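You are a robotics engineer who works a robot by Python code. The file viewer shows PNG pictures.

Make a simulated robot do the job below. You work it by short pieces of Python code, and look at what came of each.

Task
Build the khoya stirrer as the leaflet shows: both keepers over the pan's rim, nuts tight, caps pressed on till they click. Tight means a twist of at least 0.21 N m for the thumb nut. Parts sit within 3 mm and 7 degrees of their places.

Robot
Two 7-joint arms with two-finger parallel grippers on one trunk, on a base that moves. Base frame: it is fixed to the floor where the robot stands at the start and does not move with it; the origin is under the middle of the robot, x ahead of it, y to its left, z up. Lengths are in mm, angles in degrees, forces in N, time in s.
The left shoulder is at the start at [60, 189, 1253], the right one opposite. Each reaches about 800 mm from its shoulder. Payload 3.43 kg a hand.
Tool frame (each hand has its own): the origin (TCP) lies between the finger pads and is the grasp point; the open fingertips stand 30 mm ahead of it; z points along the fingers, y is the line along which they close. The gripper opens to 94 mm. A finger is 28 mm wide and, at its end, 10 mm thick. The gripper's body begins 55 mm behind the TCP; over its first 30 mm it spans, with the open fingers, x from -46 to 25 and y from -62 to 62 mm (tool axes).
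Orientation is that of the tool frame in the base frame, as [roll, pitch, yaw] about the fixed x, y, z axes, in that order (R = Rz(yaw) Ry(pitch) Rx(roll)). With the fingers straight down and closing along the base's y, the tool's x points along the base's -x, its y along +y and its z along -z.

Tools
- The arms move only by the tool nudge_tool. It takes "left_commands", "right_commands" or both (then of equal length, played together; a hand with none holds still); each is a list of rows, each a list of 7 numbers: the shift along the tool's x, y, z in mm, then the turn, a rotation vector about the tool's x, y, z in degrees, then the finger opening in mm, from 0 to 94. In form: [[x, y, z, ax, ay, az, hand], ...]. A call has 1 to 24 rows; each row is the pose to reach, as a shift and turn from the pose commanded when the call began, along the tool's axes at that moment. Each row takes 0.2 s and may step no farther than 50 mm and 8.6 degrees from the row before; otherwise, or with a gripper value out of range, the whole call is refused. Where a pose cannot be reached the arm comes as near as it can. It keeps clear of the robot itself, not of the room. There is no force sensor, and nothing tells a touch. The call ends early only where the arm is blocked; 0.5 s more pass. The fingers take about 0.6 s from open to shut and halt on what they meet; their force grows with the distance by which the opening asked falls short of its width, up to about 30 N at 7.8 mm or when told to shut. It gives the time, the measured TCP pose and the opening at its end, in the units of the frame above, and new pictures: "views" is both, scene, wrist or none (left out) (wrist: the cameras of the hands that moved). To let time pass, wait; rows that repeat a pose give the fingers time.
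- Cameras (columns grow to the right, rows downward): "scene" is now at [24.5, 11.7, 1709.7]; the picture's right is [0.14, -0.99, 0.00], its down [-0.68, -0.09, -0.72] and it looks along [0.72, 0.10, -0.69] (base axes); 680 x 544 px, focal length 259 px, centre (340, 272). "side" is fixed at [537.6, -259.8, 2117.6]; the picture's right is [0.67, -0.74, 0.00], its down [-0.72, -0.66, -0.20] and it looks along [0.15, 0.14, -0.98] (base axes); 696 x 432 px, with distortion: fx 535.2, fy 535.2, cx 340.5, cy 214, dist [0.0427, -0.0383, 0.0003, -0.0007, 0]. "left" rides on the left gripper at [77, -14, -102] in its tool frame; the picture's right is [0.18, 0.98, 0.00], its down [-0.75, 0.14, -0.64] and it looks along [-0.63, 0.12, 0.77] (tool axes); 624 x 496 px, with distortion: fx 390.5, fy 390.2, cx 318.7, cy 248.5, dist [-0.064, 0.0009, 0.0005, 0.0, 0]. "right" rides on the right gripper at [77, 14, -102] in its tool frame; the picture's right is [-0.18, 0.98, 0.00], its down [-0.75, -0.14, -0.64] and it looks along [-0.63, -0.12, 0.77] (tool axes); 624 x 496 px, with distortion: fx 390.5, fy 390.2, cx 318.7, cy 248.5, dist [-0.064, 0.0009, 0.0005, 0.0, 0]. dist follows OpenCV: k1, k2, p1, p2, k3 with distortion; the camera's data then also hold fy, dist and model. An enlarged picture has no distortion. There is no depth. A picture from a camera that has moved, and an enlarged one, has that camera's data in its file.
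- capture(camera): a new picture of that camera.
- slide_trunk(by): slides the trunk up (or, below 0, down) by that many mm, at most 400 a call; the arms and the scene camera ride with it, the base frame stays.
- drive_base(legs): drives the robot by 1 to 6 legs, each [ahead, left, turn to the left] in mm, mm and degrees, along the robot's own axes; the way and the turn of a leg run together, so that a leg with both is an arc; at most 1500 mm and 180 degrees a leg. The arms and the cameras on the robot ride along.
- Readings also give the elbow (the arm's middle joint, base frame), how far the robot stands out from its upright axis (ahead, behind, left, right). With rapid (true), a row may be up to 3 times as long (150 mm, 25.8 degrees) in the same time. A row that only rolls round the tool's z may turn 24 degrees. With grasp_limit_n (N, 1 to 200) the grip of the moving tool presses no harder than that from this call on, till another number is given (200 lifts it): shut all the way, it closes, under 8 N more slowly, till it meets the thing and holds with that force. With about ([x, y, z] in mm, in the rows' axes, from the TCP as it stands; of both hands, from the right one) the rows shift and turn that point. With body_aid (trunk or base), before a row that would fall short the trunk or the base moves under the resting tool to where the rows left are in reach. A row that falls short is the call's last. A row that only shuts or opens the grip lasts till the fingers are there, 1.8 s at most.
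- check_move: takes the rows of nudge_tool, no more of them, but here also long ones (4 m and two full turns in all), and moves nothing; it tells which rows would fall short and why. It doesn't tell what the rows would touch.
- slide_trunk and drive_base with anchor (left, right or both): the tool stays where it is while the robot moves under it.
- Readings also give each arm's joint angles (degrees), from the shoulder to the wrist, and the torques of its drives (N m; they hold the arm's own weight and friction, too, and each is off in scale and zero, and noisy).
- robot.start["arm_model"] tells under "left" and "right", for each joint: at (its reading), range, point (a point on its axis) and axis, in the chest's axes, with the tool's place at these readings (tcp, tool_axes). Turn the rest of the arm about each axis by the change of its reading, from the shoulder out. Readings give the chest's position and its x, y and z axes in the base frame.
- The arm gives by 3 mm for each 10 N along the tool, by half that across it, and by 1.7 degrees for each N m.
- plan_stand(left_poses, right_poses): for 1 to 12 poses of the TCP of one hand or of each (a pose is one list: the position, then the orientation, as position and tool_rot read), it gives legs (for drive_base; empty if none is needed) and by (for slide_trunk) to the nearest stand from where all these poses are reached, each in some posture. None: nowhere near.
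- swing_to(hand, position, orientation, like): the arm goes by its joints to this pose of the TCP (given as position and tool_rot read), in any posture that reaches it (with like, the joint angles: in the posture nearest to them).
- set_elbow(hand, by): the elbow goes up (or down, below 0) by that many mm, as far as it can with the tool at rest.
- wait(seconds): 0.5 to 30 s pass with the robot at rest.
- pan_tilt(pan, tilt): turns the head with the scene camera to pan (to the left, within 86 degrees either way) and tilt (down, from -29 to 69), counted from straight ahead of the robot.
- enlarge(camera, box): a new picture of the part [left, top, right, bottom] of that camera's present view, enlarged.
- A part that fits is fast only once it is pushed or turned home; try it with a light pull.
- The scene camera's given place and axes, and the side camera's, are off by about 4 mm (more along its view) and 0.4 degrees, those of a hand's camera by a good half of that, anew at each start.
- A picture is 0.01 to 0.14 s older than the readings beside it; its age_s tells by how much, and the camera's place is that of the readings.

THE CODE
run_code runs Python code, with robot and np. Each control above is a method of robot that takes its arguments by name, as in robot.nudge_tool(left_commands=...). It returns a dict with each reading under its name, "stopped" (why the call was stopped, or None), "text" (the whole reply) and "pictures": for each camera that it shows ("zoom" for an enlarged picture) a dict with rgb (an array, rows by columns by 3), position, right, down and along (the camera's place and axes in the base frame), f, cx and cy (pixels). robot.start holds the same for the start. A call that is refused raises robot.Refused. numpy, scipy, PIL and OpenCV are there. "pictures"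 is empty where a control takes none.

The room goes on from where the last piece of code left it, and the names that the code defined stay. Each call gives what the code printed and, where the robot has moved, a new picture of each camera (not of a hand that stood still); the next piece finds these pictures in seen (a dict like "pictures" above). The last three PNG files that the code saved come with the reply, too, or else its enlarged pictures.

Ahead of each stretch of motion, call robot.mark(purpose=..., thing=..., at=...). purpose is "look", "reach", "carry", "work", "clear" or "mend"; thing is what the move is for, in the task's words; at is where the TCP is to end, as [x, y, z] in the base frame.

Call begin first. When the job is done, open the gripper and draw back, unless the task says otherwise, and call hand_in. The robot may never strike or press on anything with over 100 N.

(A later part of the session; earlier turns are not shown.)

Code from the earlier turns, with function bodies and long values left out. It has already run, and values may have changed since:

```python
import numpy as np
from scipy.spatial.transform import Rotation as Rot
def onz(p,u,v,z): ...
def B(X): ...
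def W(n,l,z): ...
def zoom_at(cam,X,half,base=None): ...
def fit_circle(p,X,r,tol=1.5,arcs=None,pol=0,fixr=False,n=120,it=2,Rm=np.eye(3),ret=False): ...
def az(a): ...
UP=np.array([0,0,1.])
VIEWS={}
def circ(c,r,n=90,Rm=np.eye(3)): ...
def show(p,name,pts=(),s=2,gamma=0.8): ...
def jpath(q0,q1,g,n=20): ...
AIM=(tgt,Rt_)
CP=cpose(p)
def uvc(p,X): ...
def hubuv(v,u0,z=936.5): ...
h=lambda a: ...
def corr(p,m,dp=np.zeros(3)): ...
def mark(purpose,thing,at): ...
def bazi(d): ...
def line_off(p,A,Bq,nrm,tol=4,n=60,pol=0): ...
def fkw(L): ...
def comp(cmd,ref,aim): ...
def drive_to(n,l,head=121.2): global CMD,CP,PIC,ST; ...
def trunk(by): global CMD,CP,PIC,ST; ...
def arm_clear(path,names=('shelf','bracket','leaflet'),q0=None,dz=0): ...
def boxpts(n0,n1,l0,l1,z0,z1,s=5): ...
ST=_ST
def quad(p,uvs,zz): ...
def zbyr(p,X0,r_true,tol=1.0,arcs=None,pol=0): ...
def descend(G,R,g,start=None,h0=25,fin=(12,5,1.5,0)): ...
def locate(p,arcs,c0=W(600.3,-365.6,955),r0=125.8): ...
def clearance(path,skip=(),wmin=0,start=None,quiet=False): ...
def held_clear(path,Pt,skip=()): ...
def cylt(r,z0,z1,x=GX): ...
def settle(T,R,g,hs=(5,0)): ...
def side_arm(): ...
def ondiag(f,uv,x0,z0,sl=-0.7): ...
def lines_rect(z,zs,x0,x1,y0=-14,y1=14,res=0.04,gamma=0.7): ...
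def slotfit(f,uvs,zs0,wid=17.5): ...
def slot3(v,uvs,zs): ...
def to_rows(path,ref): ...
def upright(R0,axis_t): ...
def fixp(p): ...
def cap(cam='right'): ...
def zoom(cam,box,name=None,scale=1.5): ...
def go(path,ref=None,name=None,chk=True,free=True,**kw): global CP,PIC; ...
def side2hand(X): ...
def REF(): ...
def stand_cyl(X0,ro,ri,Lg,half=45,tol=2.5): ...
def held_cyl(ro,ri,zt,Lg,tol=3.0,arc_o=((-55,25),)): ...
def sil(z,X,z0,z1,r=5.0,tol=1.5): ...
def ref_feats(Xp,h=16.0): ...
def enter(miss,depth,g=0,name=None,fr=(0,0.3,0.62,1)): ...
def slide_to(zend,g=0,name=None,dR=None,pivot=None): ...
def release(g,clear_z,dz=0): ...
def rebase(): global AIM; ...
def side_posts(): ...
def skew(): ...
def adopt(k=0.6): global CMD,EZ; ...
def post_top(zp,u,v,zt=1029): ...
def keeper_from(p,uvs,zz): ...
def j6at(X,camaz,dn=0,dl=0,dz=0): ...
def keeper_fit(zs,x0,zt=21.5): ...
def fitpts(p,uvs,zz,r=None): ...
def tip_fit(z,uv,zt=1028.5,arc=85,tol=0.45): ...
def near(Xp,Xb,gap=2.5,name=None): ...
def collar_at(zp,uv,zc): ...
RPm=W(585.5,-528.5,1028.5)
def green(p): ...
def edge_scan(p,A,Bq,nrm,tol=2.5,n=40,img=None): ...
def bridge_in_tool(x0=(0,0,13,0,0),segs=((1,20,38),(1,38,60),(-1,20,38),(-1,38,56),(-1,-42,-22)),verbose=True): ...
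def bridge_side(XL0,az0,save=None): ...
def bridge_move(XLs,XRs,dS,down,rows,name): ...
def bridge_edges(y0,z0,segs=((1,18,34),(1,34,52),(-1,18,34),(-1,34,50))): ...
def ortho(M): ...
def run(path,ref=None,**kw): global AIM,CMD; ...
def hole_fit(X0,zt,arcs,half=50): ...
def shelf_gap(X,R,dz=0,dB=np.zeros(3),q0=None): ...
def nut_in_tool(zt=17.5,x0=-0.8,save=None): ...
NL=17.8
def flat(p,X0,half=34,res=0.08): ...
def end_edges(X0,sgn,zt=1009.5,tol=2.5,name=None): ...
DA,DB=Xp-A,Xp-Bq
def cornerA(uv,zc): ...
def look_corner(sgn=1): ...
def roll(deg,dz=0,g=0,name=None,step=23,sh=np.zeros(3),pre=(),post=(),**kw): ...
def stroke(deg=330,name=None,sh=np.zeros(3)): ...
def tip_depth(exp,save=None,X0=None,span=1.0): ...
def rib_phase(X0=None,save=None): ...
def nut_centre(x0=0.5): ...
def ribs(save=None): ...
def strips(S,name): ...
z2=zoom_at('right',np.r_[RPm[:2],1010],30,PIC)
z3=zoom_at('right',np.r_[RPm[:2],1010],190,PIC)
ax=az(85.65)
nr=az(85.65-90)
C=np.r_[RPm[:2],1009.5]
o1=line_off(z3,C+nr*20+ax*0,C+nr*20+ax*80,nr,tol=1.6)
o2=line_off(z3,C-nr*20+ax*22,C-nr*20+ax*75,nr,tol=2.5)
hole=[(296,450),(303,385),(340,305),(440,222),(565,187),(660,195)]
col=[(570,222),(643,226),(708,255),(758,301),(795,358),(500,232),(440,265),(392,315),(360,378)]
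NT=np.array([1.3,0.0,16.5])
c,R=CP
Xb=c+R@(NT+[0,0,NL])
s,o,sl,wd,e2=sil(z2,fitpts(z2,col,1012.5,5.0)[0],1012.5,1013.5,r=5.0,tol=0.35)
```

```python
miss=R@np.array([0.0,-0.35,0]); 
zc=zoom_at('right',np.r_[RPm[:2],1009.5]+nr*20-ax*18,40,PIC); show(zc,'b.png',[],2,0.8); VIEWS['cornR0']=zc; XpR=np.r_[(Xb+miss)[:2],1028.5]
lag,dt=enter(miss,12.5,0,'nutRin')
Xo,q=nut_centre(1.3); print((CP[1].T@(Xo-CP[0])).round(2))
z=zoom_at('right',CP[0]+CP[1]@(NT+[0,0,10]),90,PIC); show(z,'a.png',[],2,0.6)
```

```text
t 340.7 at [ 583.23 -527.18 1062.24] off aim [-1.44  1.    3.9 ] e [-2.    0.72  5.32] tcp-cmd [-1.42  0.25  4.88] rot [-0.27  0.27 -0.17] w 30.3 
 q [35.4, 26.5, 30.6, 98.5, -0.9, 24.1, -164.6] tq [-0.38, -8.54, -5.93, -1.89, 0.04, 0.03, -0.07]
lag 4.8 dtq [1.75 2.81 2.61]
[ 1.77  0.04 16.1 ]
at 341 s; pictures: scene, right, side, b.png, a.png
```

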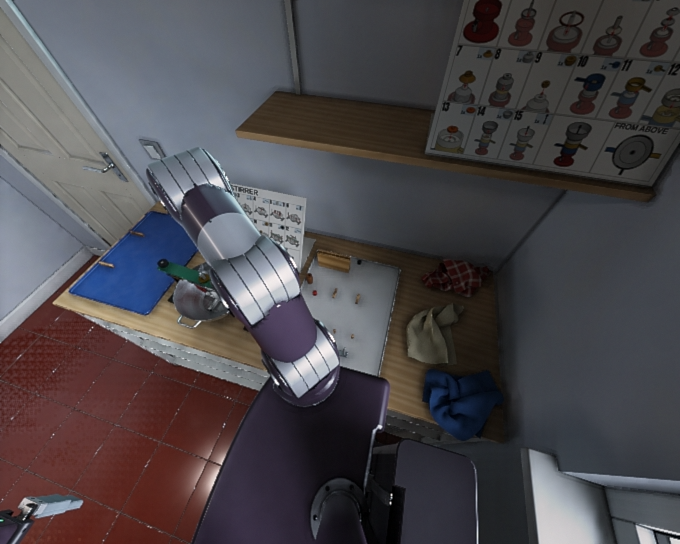

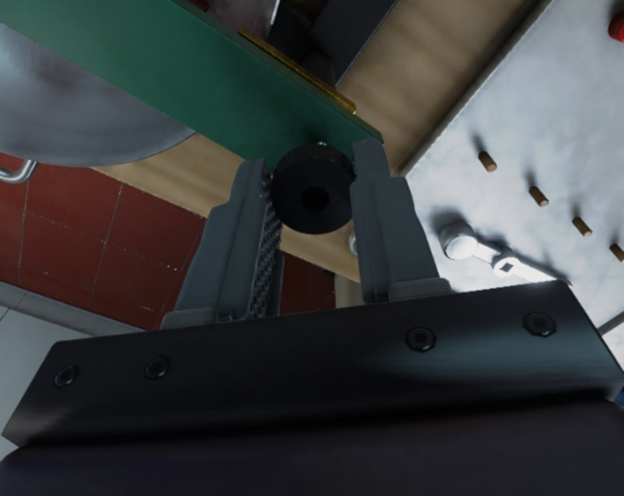

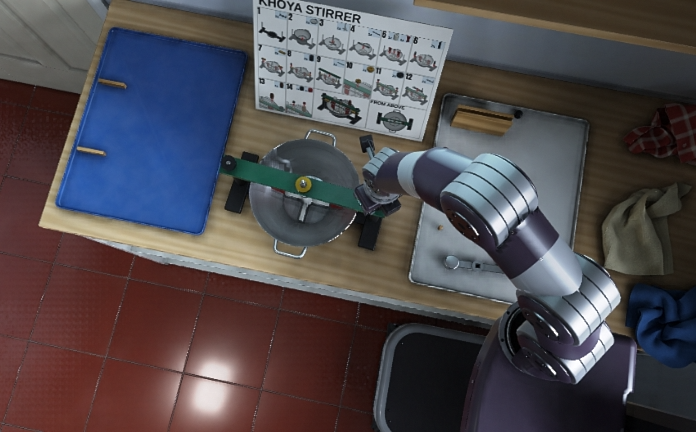

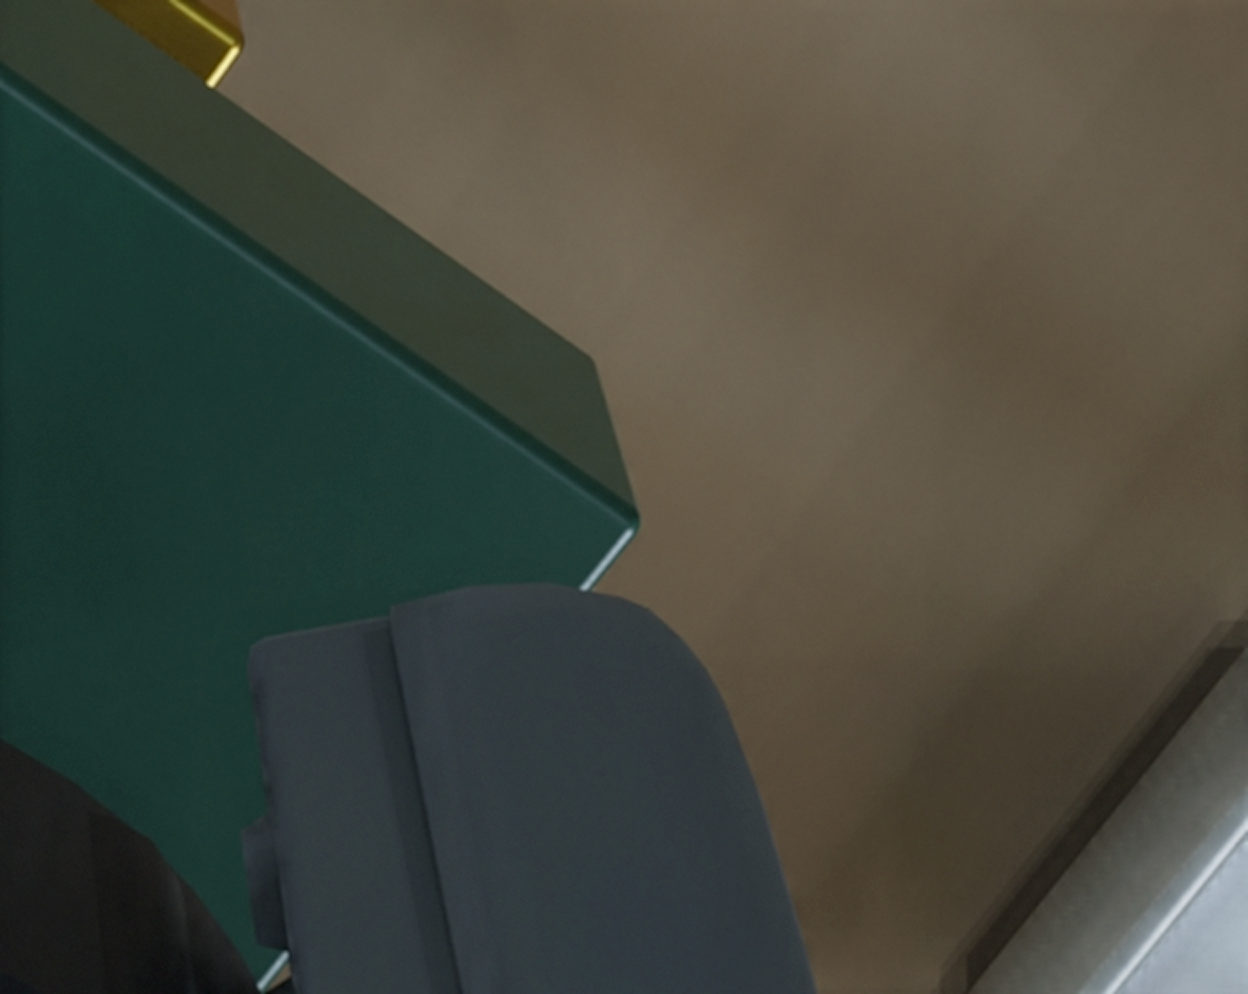

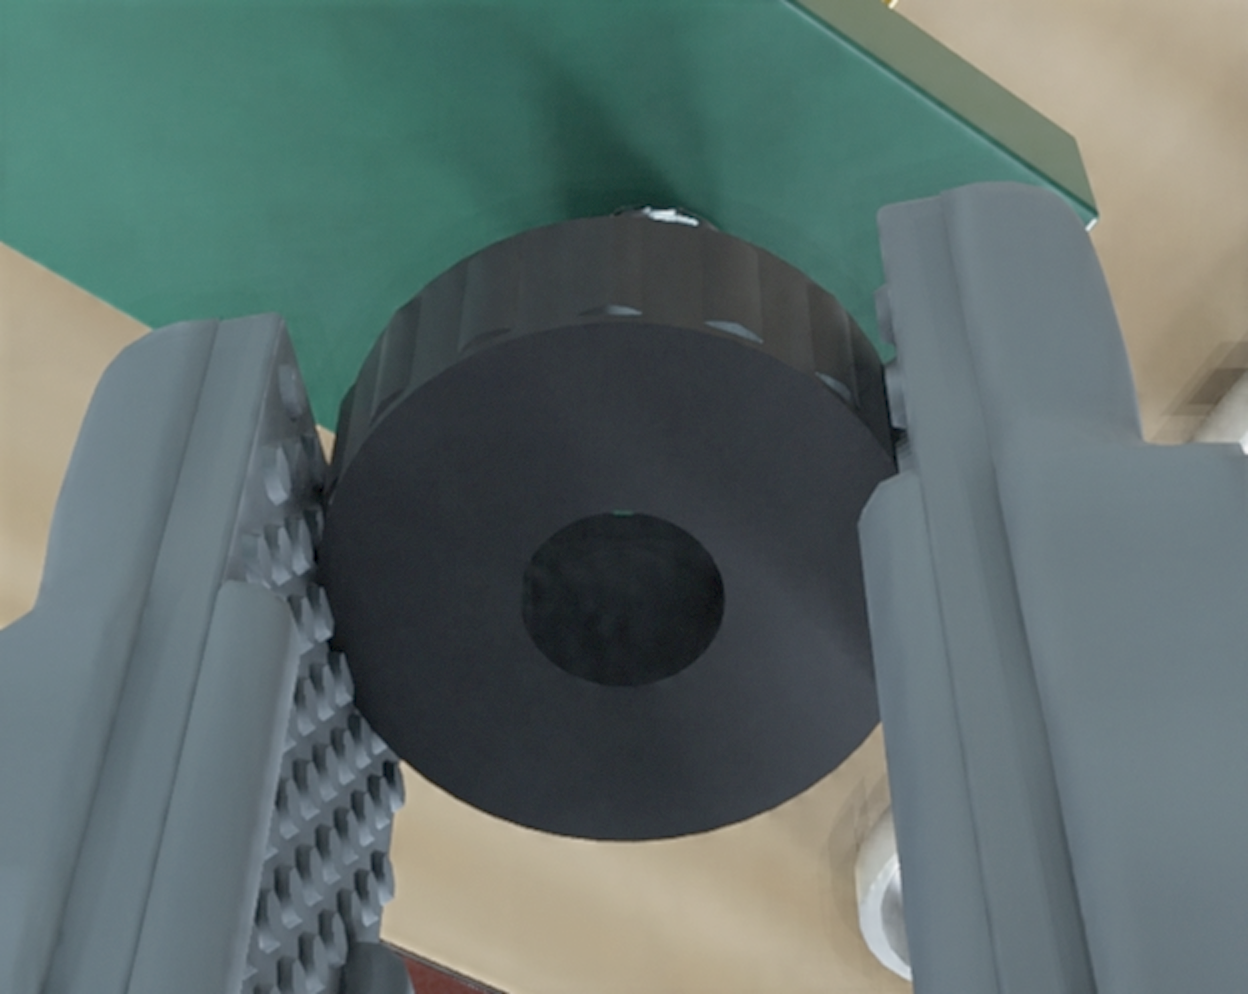

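```python
Xc0=onz(VIEWS['cornR0'],*h((638,520)),1009.5); DR=XpR-Xc0; print(B(DR))
zc=zoom_at('right',Xc0,40,PIC); show(zc,'a.png',[np.array([Xc0])],2,0.8)
zp=zoom_at('right',np.r_[XpR[:2],1009.5]+az(40)*5,24,PIC); show(zp,'b.png',[circ(np.r_[XpR[:2],1009.5],6.1)],2,0.8)
```

```text
[-17.98  21.39  19.  ]
at 341 s; pictures: a.png, b.png
```

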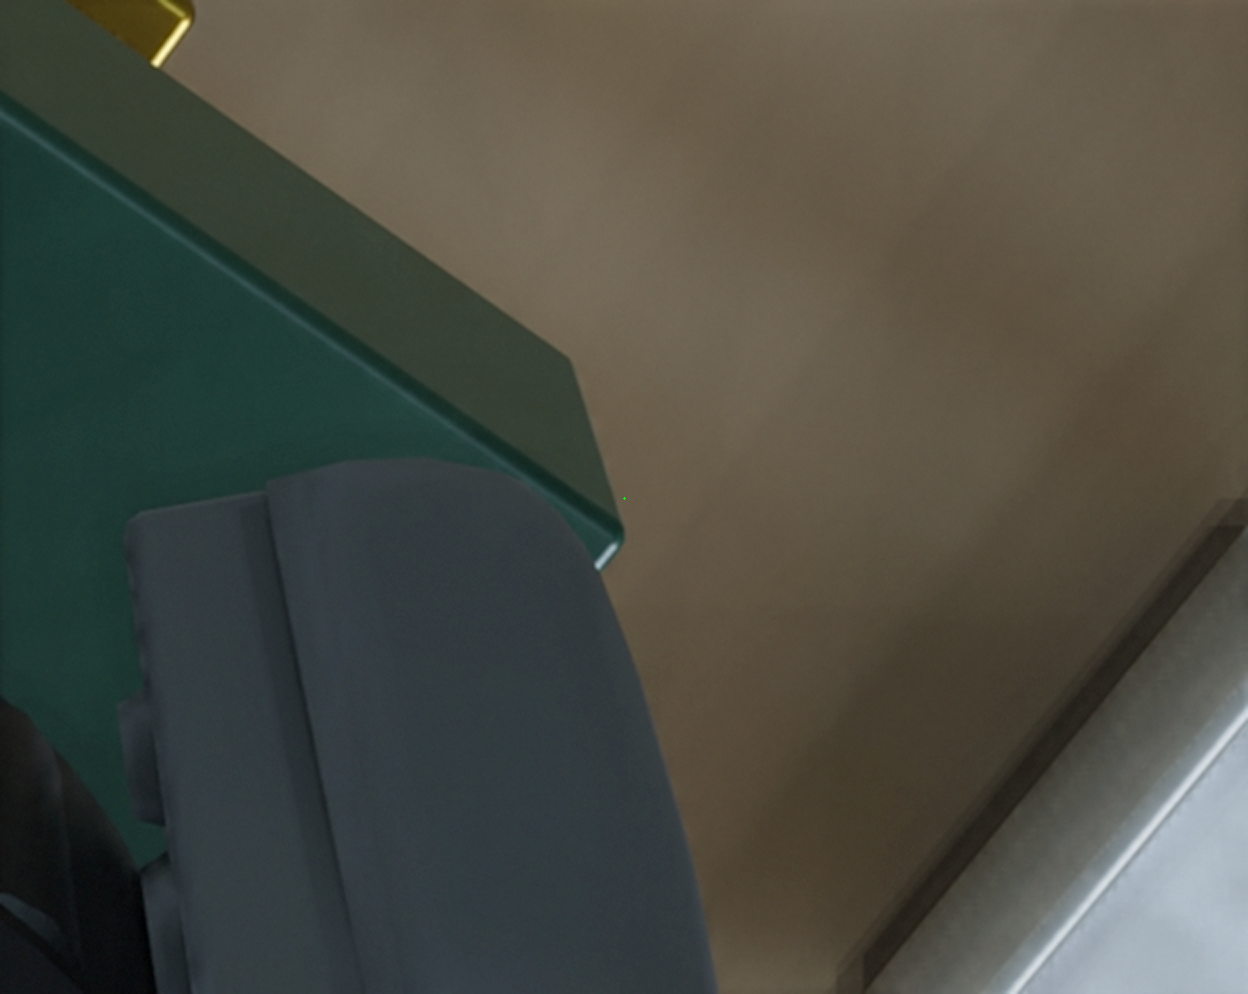

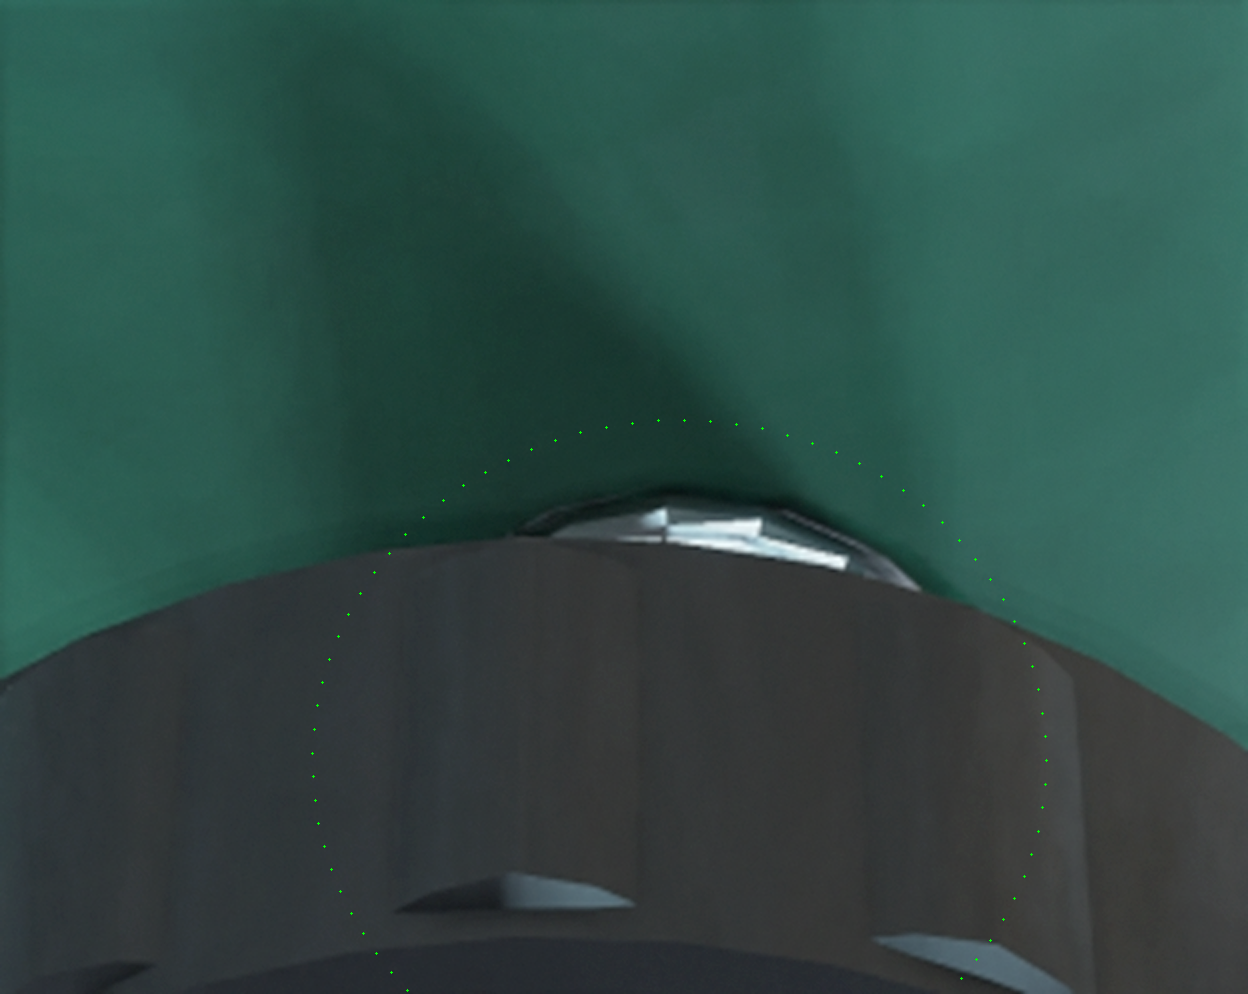

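```python
DA=DR.copy(); NT=np.array([1.55,0.02,16.4])
miss=cornerA((624,537),zc)
p0,R0=REF(); m=np.r_[miss[:2],0]; t0=np.array(ST['right_joint torques'])
go([(p0+m*0.4+UP*2.6,R0,0),(p0+m+UP*2.8,R0,0),(p0+m+UP*1.5,R0,0),(p0+m,R0,0)],ref=REF(),chk=False,name='nutRin2')
zc=zoom_at('right',Xc0,40,PIC); show(zc,'a.png',[np.array([Xc0])],2,0.8)
z=zoom_at('right',CP[0]+CP[1]@(NT+[0,0,10]),90,PIC); show(z,'b.png',[],2,0.6)
```

```text
miss [ 0.28 -1.81  0.46] tool [-0.95  1.57 -0.45]
t 341.9 at [ 584.98 -528.57 1057.86] off aim [ 1.47  0.43 -4.37] e [-0.53  1.14  1.39] tcp-cmd [-0.98  2.1   0.78] rot [-0.34  0.35 -0.3 ] w 30.3 
 q [35.6, 26.5, 31.0, 98.8, -0.9, 23.4, -164.8] tq [-0.03, -9.85, -7.66, -2.73, 0.1, 0.28, -0.1]
at 342 s; pictures: scene, right, side, a.png, b.png
```

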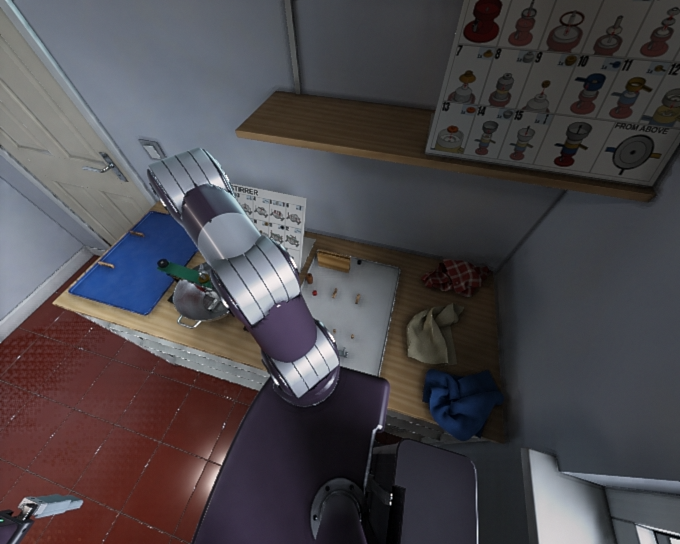

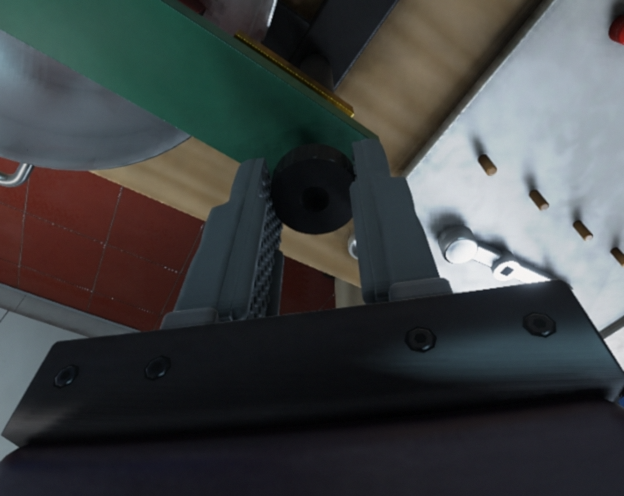

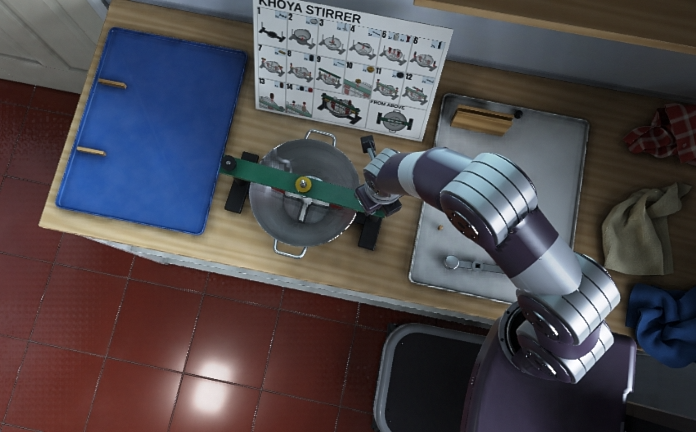

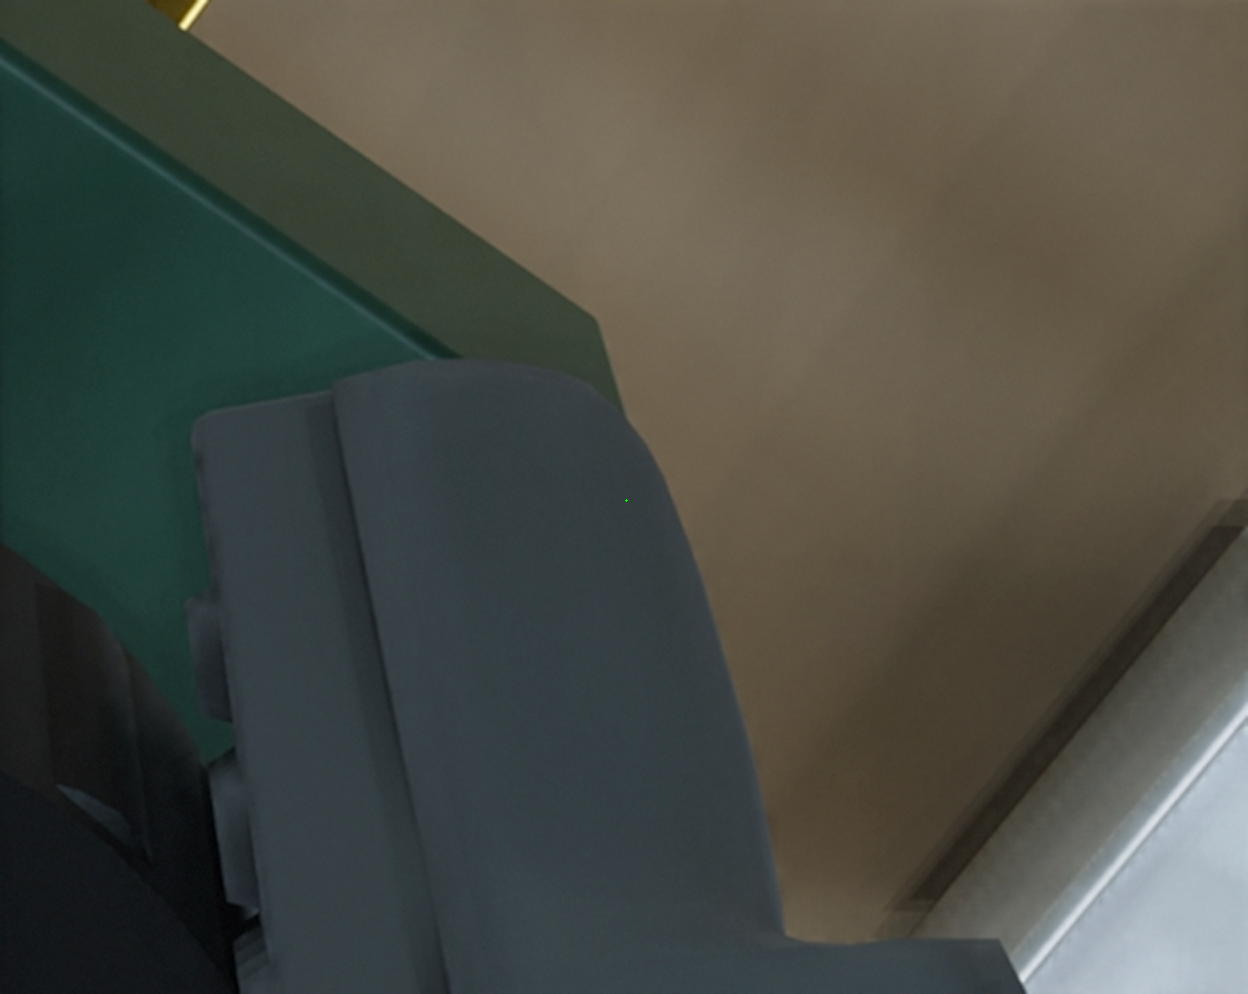

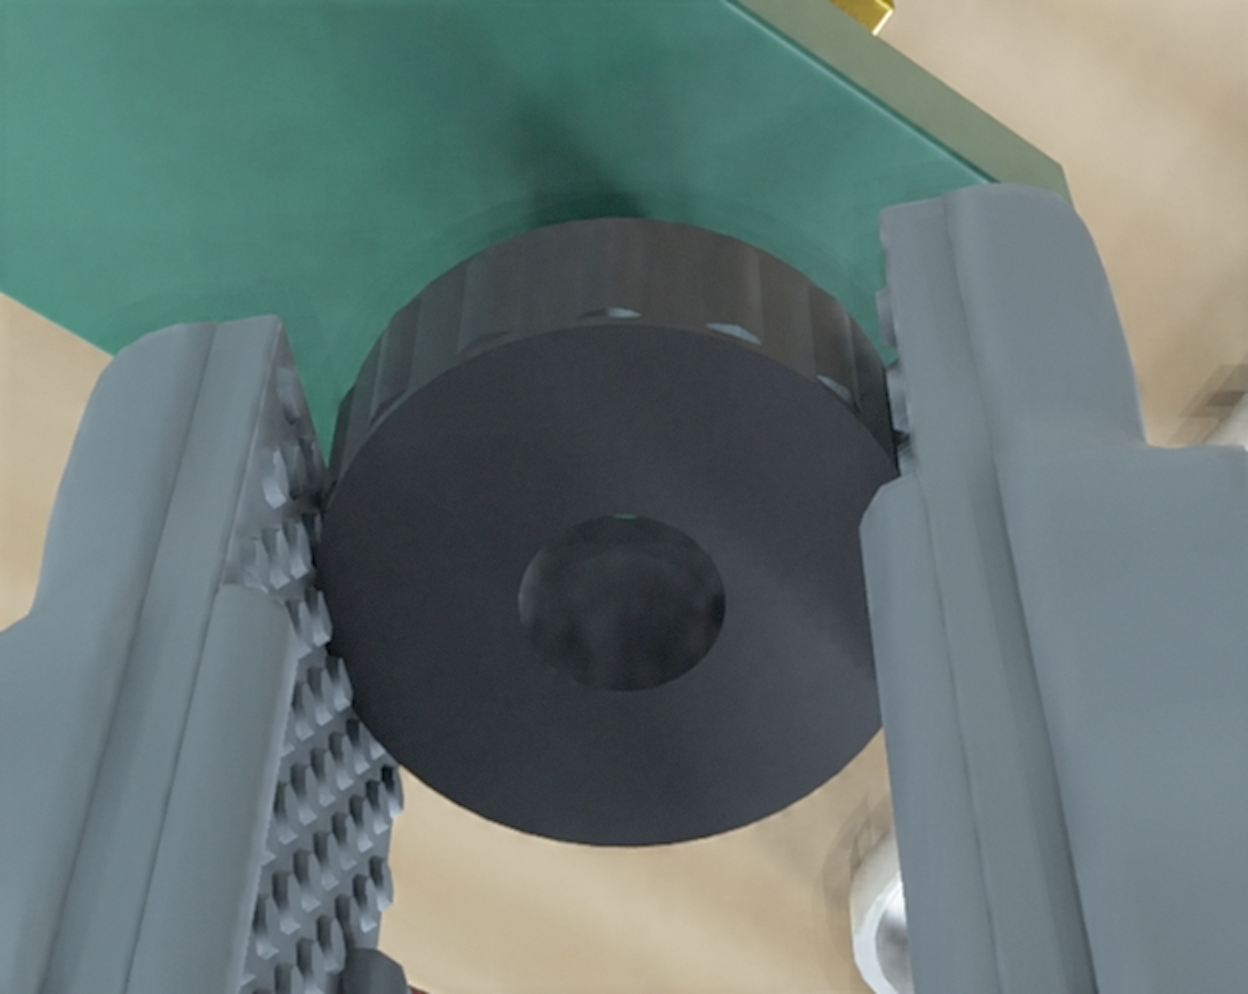

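```python
mark('work','thumb nut',np.r_[CP[0][:2],1043.5])
p0,R0=REF(); t0=np.array(ST['right_joint torques'])
go([(p0-UP*d,R0,0) for d in (3,6.3,8.0)],ref=REF(),chk=False,name='nutRthread'); print(np.array(ST['right_joint torques'])-t0)
tip_depth(6.5,'a.png',span=2)
```

```text
t 342.8 at [ 585.81 -528.28 1050.05] off aim [0.83 0.29 0.19] e [0.3  1.43 1.76] tcp-cmd [-1.06  2.73  1.28] rot [-0.2   0.32 -0.24] w 30.3 
 q [35.6, 27.6, 31.4, 98.2, -0.7, 22.5, -164.9] tq [-0.57, -10.36, -7.08, -1.81, -0.1, 0.35, 0.0]
[-0.54 -0.51  0.58  0.92 -0.2   0.07  0.1 ]
bore in tool [ 1.52 -0.06 16.4 ] tip depth 5.31 score 5.5
at 343 s; pictures: scene, right, side, a.png
```

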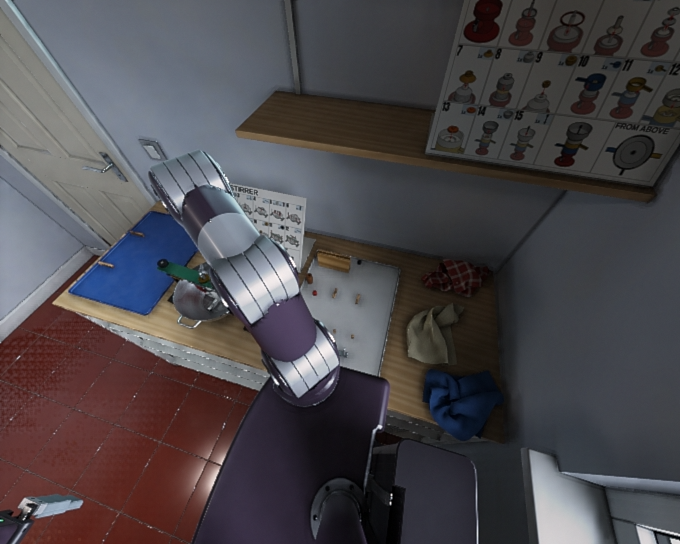

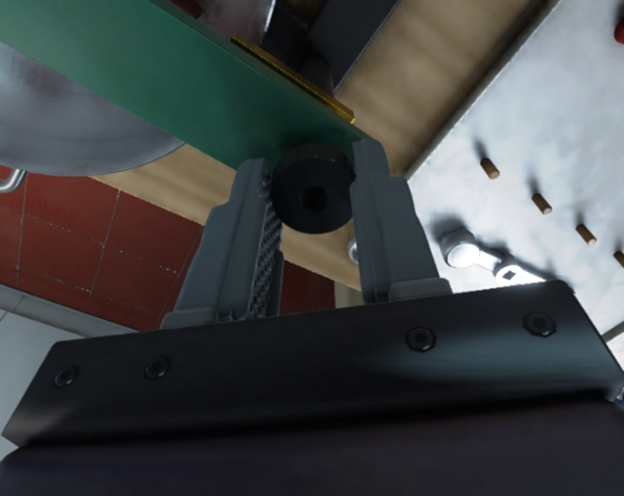

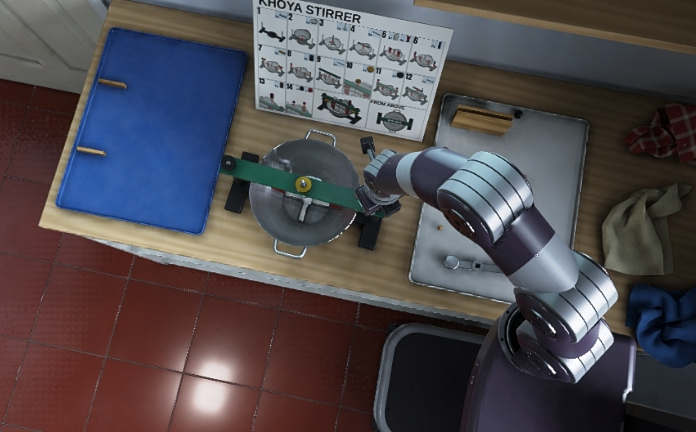

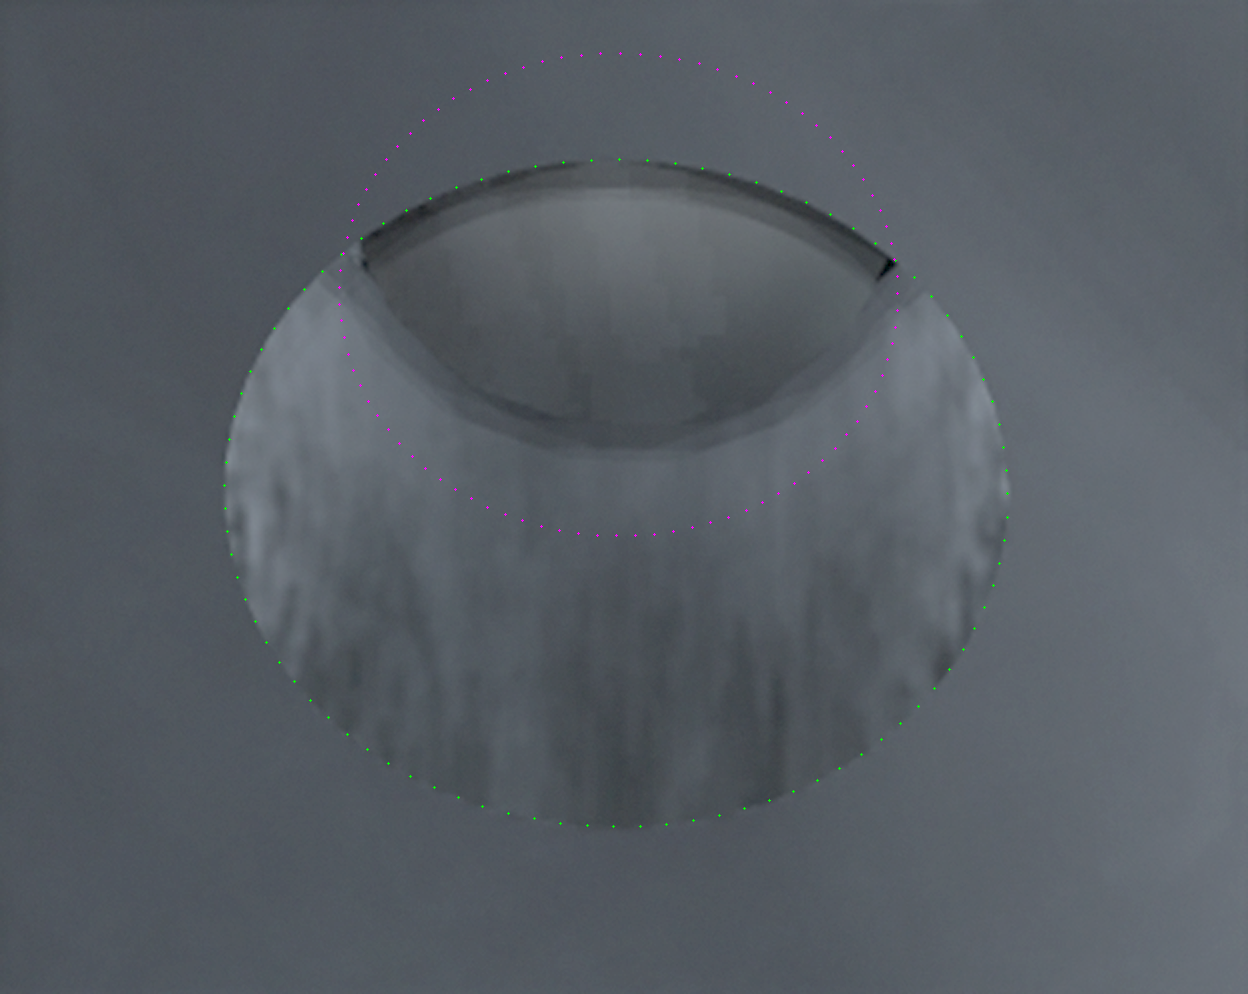

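```python
def stroke_about(deg,piv,sh,dz0,name,step=23):
    p0,R0=AIM; n=int(np.ceil(abs(deg)/step)); t=np.arange(1,n+1)/n; Pn=p0+R0@piv+sh; pa=[(p0+sh-UP*dz0,R0,0)]
    for k in t:
        Rk=R0@Rot.from_rotvec([0,0,np.radians(deg*k)]).as_matrix(); pa.append((Pn-Rk@piv-UP*(dz0+deg*k/360*1.5),Rk,0))
    go(pa,ref=AIM,name=name,chk=False)
try:
    stroke_about(330,np.array([1.5,-0.05,0]),W(0.5,1.0,0)-W(0,0,0),1.8,'R1')
    tip_depth(5.2,'a.png',span=2)
except robot.Refused as e: print(e)
```

```text
t 346.3 at [ 585.21 -527.1  1050.31] off aim [-0.92  0.89  3.62] e [-1.45  2.03  4.56] tcp-cmd [-1.33  1.5   2.86] rot [ 0.14 -0.07 -0.67] w 30.3 
 q [36.0, 27.3, 33.1, 96.4, 0.2, 23.3, 163.5] tq [0.23, -8.64, -6.8, -2.51, 0.01, 0.13, -0.02]
bore in tool [ 1.62 -0.11 16.4 ] tip depth 5.09 score 33.5
at 346 s; pictures: scene, right, side, a.png
```

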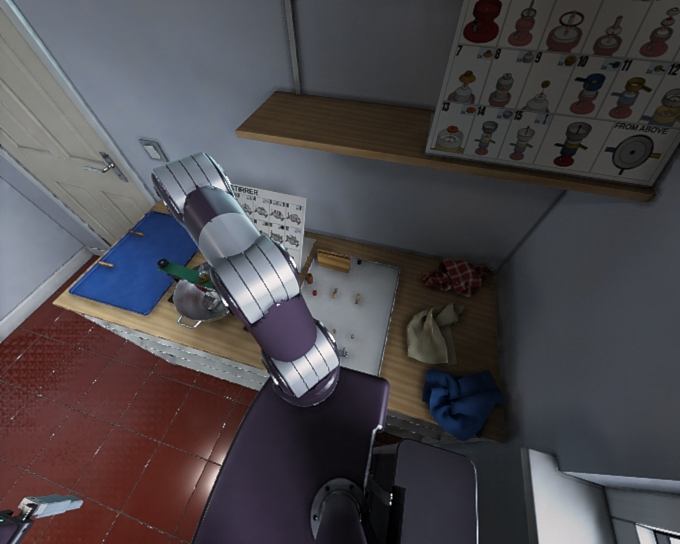

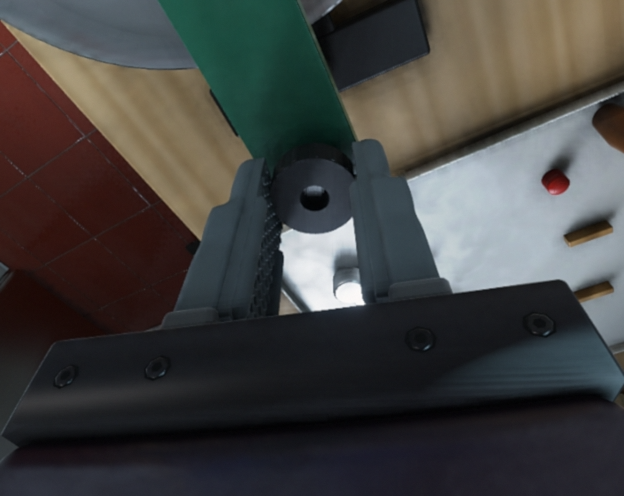

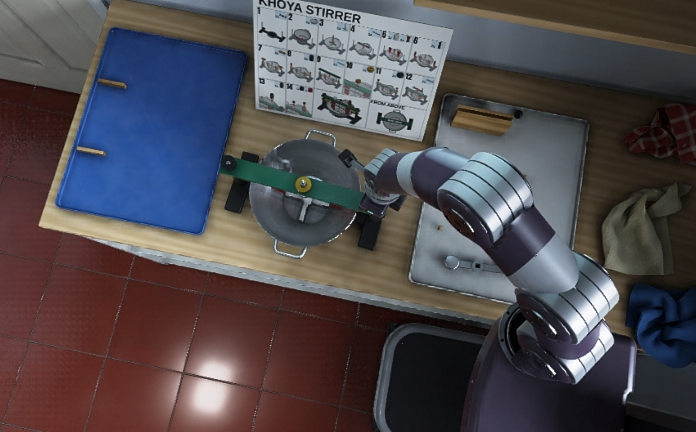

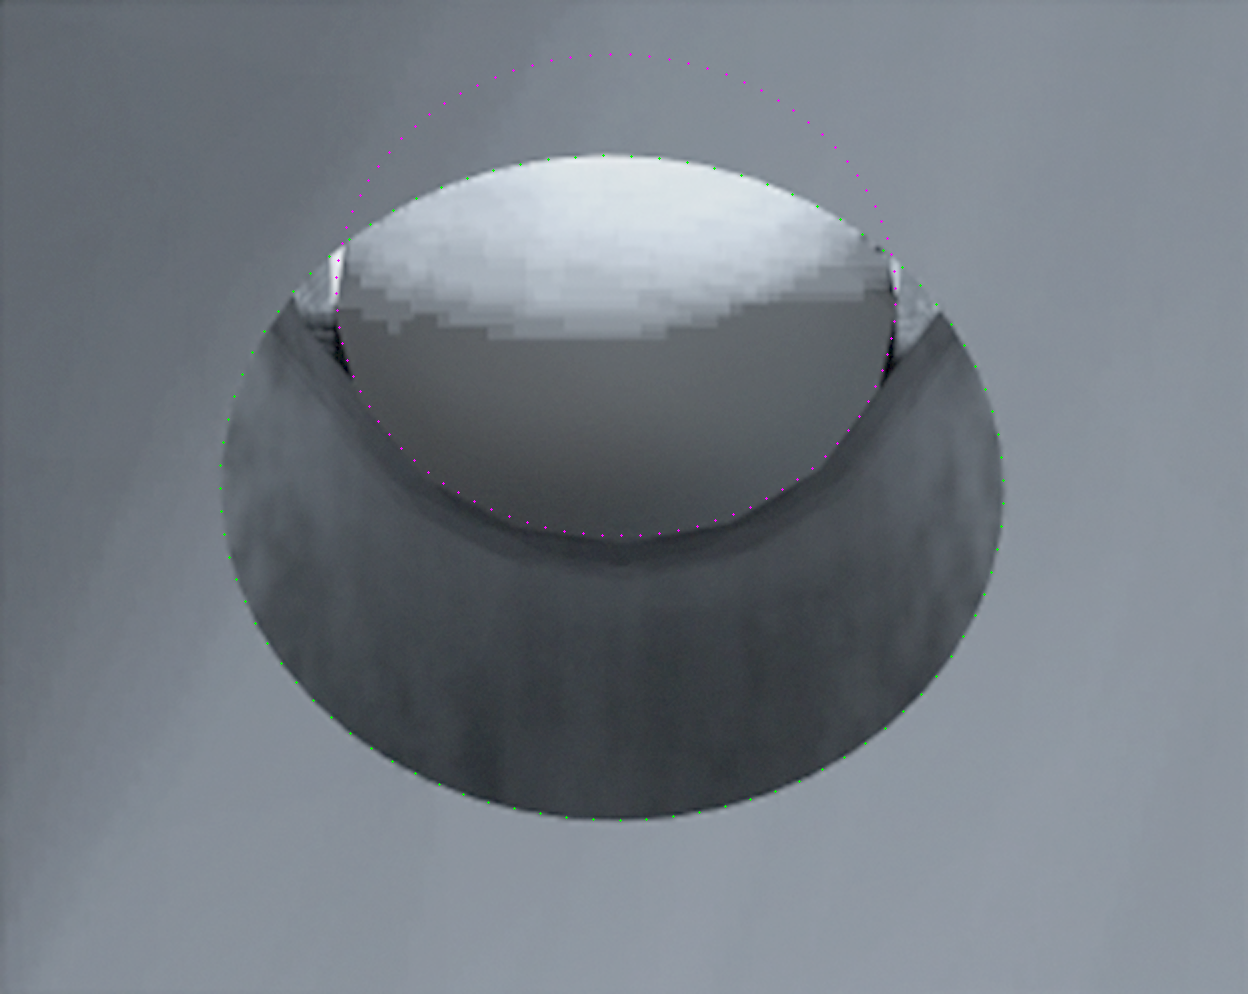

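```python
p0,R0=AIM
sh=R0@np.array([1.5,-0.1,0])+W(-0.6,0.8,0)-W(0,0,0)+UP*1.5
go([(p0+UP*1.5,R0,40)]+[(p0+sh,R0@Rot.from_rotvec([0,0,np.radians(-330*k/15)]).as_matrix(),40) for k in np.r_[0.3,np.linspace(1.3,15,15)]],ref=AIM,chk=False,name='R1b')
NT=np.array([0,0,16.4]); a,b=nut_in_tool(16.4,0,'a.png')
```

```text
t 350.1 at [ 584.24 -524.78 1048.26] off aim [-1.71  0.97  0.07] e [-2.24  2.11  1.53] tcp-cmd [-2.27  0.87  1.06] rot [-0.21 -0.05 -0.52] w 40.3 
 q [35.6, 27.4, 33.1, 96.1, -0.4, 23.5, -165.5] tq [0.24, -10.78, -8.58, -4.0, 0.03, -0.04, -0.06]
nut by bore [ 1.47  1.84 14.8 ] 5.404 0.019 by rim [ 0.48  1.66 16.35] 16.01 0.009 conc [ 0.05  0.   -0.  ]
at 350 s; pictures: scene, right, side, a.png
```

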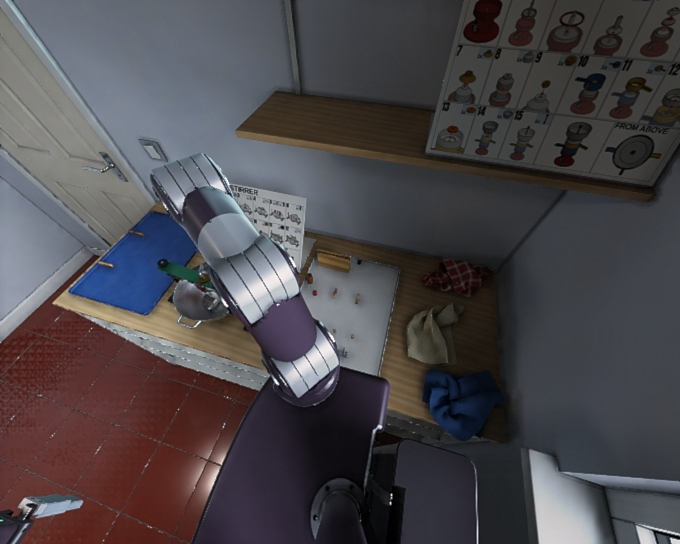

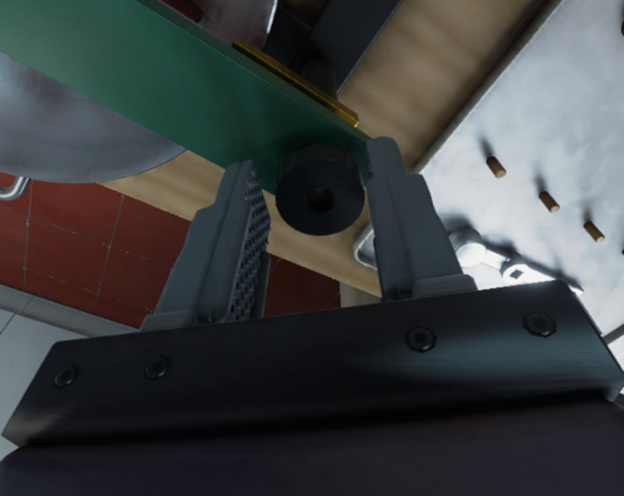

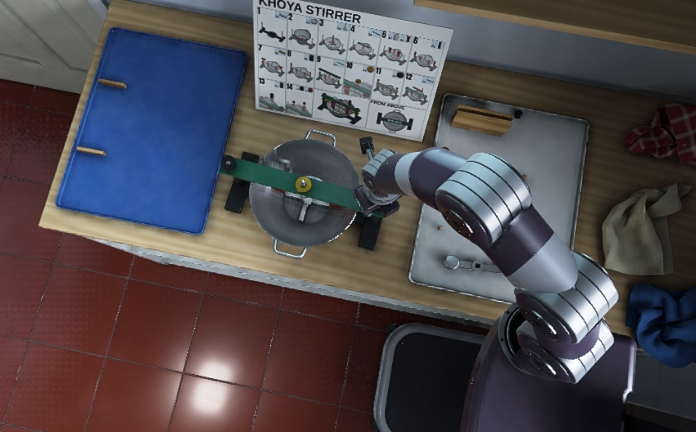

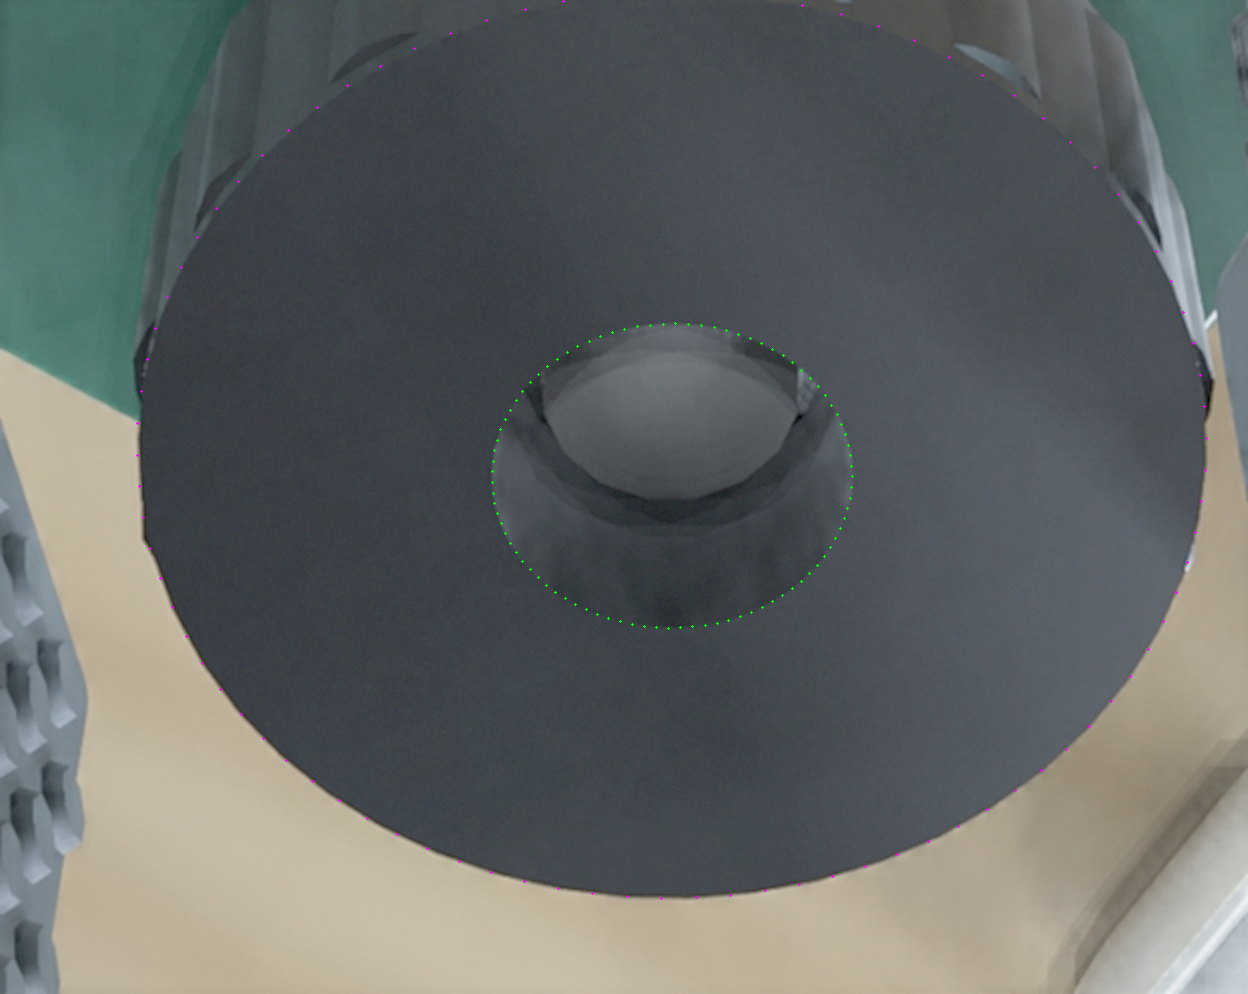

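```python
def sh_to_nut(k=0.9):
    c,R=CP; ca=bazi(R[:,0]); X0=c+R@np.array([0.3,0,16.4]); q=zoom_at('right',X0,56,PIC)
    Xo,ro,e=fit_circle(q,X0,16.0,2.6,arcs=[(ca+180-75,ca+180+60)],fixr=True,it=3); Xo,ro,e=fit_circle(q,Xo,16.0,0.5,arcs=[(ca+180-80,ca+180+65)],it=2)
    o=q['position']; X=o+(Xo-o)*16/ro; v=R.T@(X-c); print('nut in tool',v.round(2),round(e,3)); return v
d=5.09
sh=CP[1]@np.array([0.55,1.67,0])*0.9
for i in (2,3):
    tq=stroke(330,f'R{i}',sh); d=tip_depth(d-1.375,'a.png',X0=np.array([0.3,0,16.4]),span=0.9)
    if tq>0.1: print('torque up'); break
    roll(-330,0,g=40,pre=(40,),name=f'R{i}b'); v=sh_to_nut()
    assert np.hypot(v[0],v[1])<3 and abs(v[2]-16.4)<2.5
    sh=CP[1]@np.array([v[0],v[1],0])*0.8
```

```text
t 353.7 at [ 586.25 -527.41 1046.53] off aim [-1.05 -0.84 -0.29] e [-1.58  0.3   0.81] tcp-cmd [-2.78  2.12  0.53] rot [ 0.05  0.31 -0.46] w 28.6 
 q [36.0, 26.6, 34.8, 95.2, 0.3, 23.1, 163.7] tq [1.3, -10.65, -8.68, -3.76, -0.23, 0.06, -0.09]
bore in tool [-0.5  -0.15 16.4 ] tip depth 3.74 score 44.5
t 357.6 at [ 587.04 -527.81 1047.26] off aim [-0.26 -1.24  0.44] e [-0.79 -0.1   2.26] tcp-cmd [-1.17  0.91  1.43] rot [-0.31 -0.04 -0.67] w 40.2 
 q [35.9, 26.7, 34.6, 95.3, -0.5, 23.4, -165.8] tq [0.27, -10.44, -8.61, -4.27, 0.02, -0.02, -0.02]
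nut in tool [ 0.08 -0.84 16.94] 0.008
t 361.5 at [ 587.29 -525.94 1046.03] off aim [0.38 0.08 0.59] e [-0.15  1.22  2.58] tcp-cmd [-2.11  1.63  0.3 ] rot [ 0.06 -0.2  -0.07] w 30.7 
 q [35.7, 26.5, 35.7, 94.1, -0.1, 23.9, 164.7] tq [-1.01, -11.43, -8.85, -4.65, -0.02, -0.41, 0.0]
bore in tool [ 0.04 -0.12 16.4 ] tip depth 3.15 score 144.4
t 365.4 at [ 585.49 -526.48 1045.64] off aim [-1.41 -0.47  0.2 ] e [-1.94  0.67  1.79] tcp-cmd [-2.2   2.27  0.7 ] rot [-0.23 -0.06 -0.79] w 39.6 
 q [35.7, 26.8, 35.0, 94.5, -0.4, 23.7, -165.7] tq [-0.08, -10.45, -8.78, -4.42, 0.0, 0.01, -0.02]
nut in tool [-0.65  0.7  16.62] 0.01
at 365 s; pictures: scene, side, a.png
```

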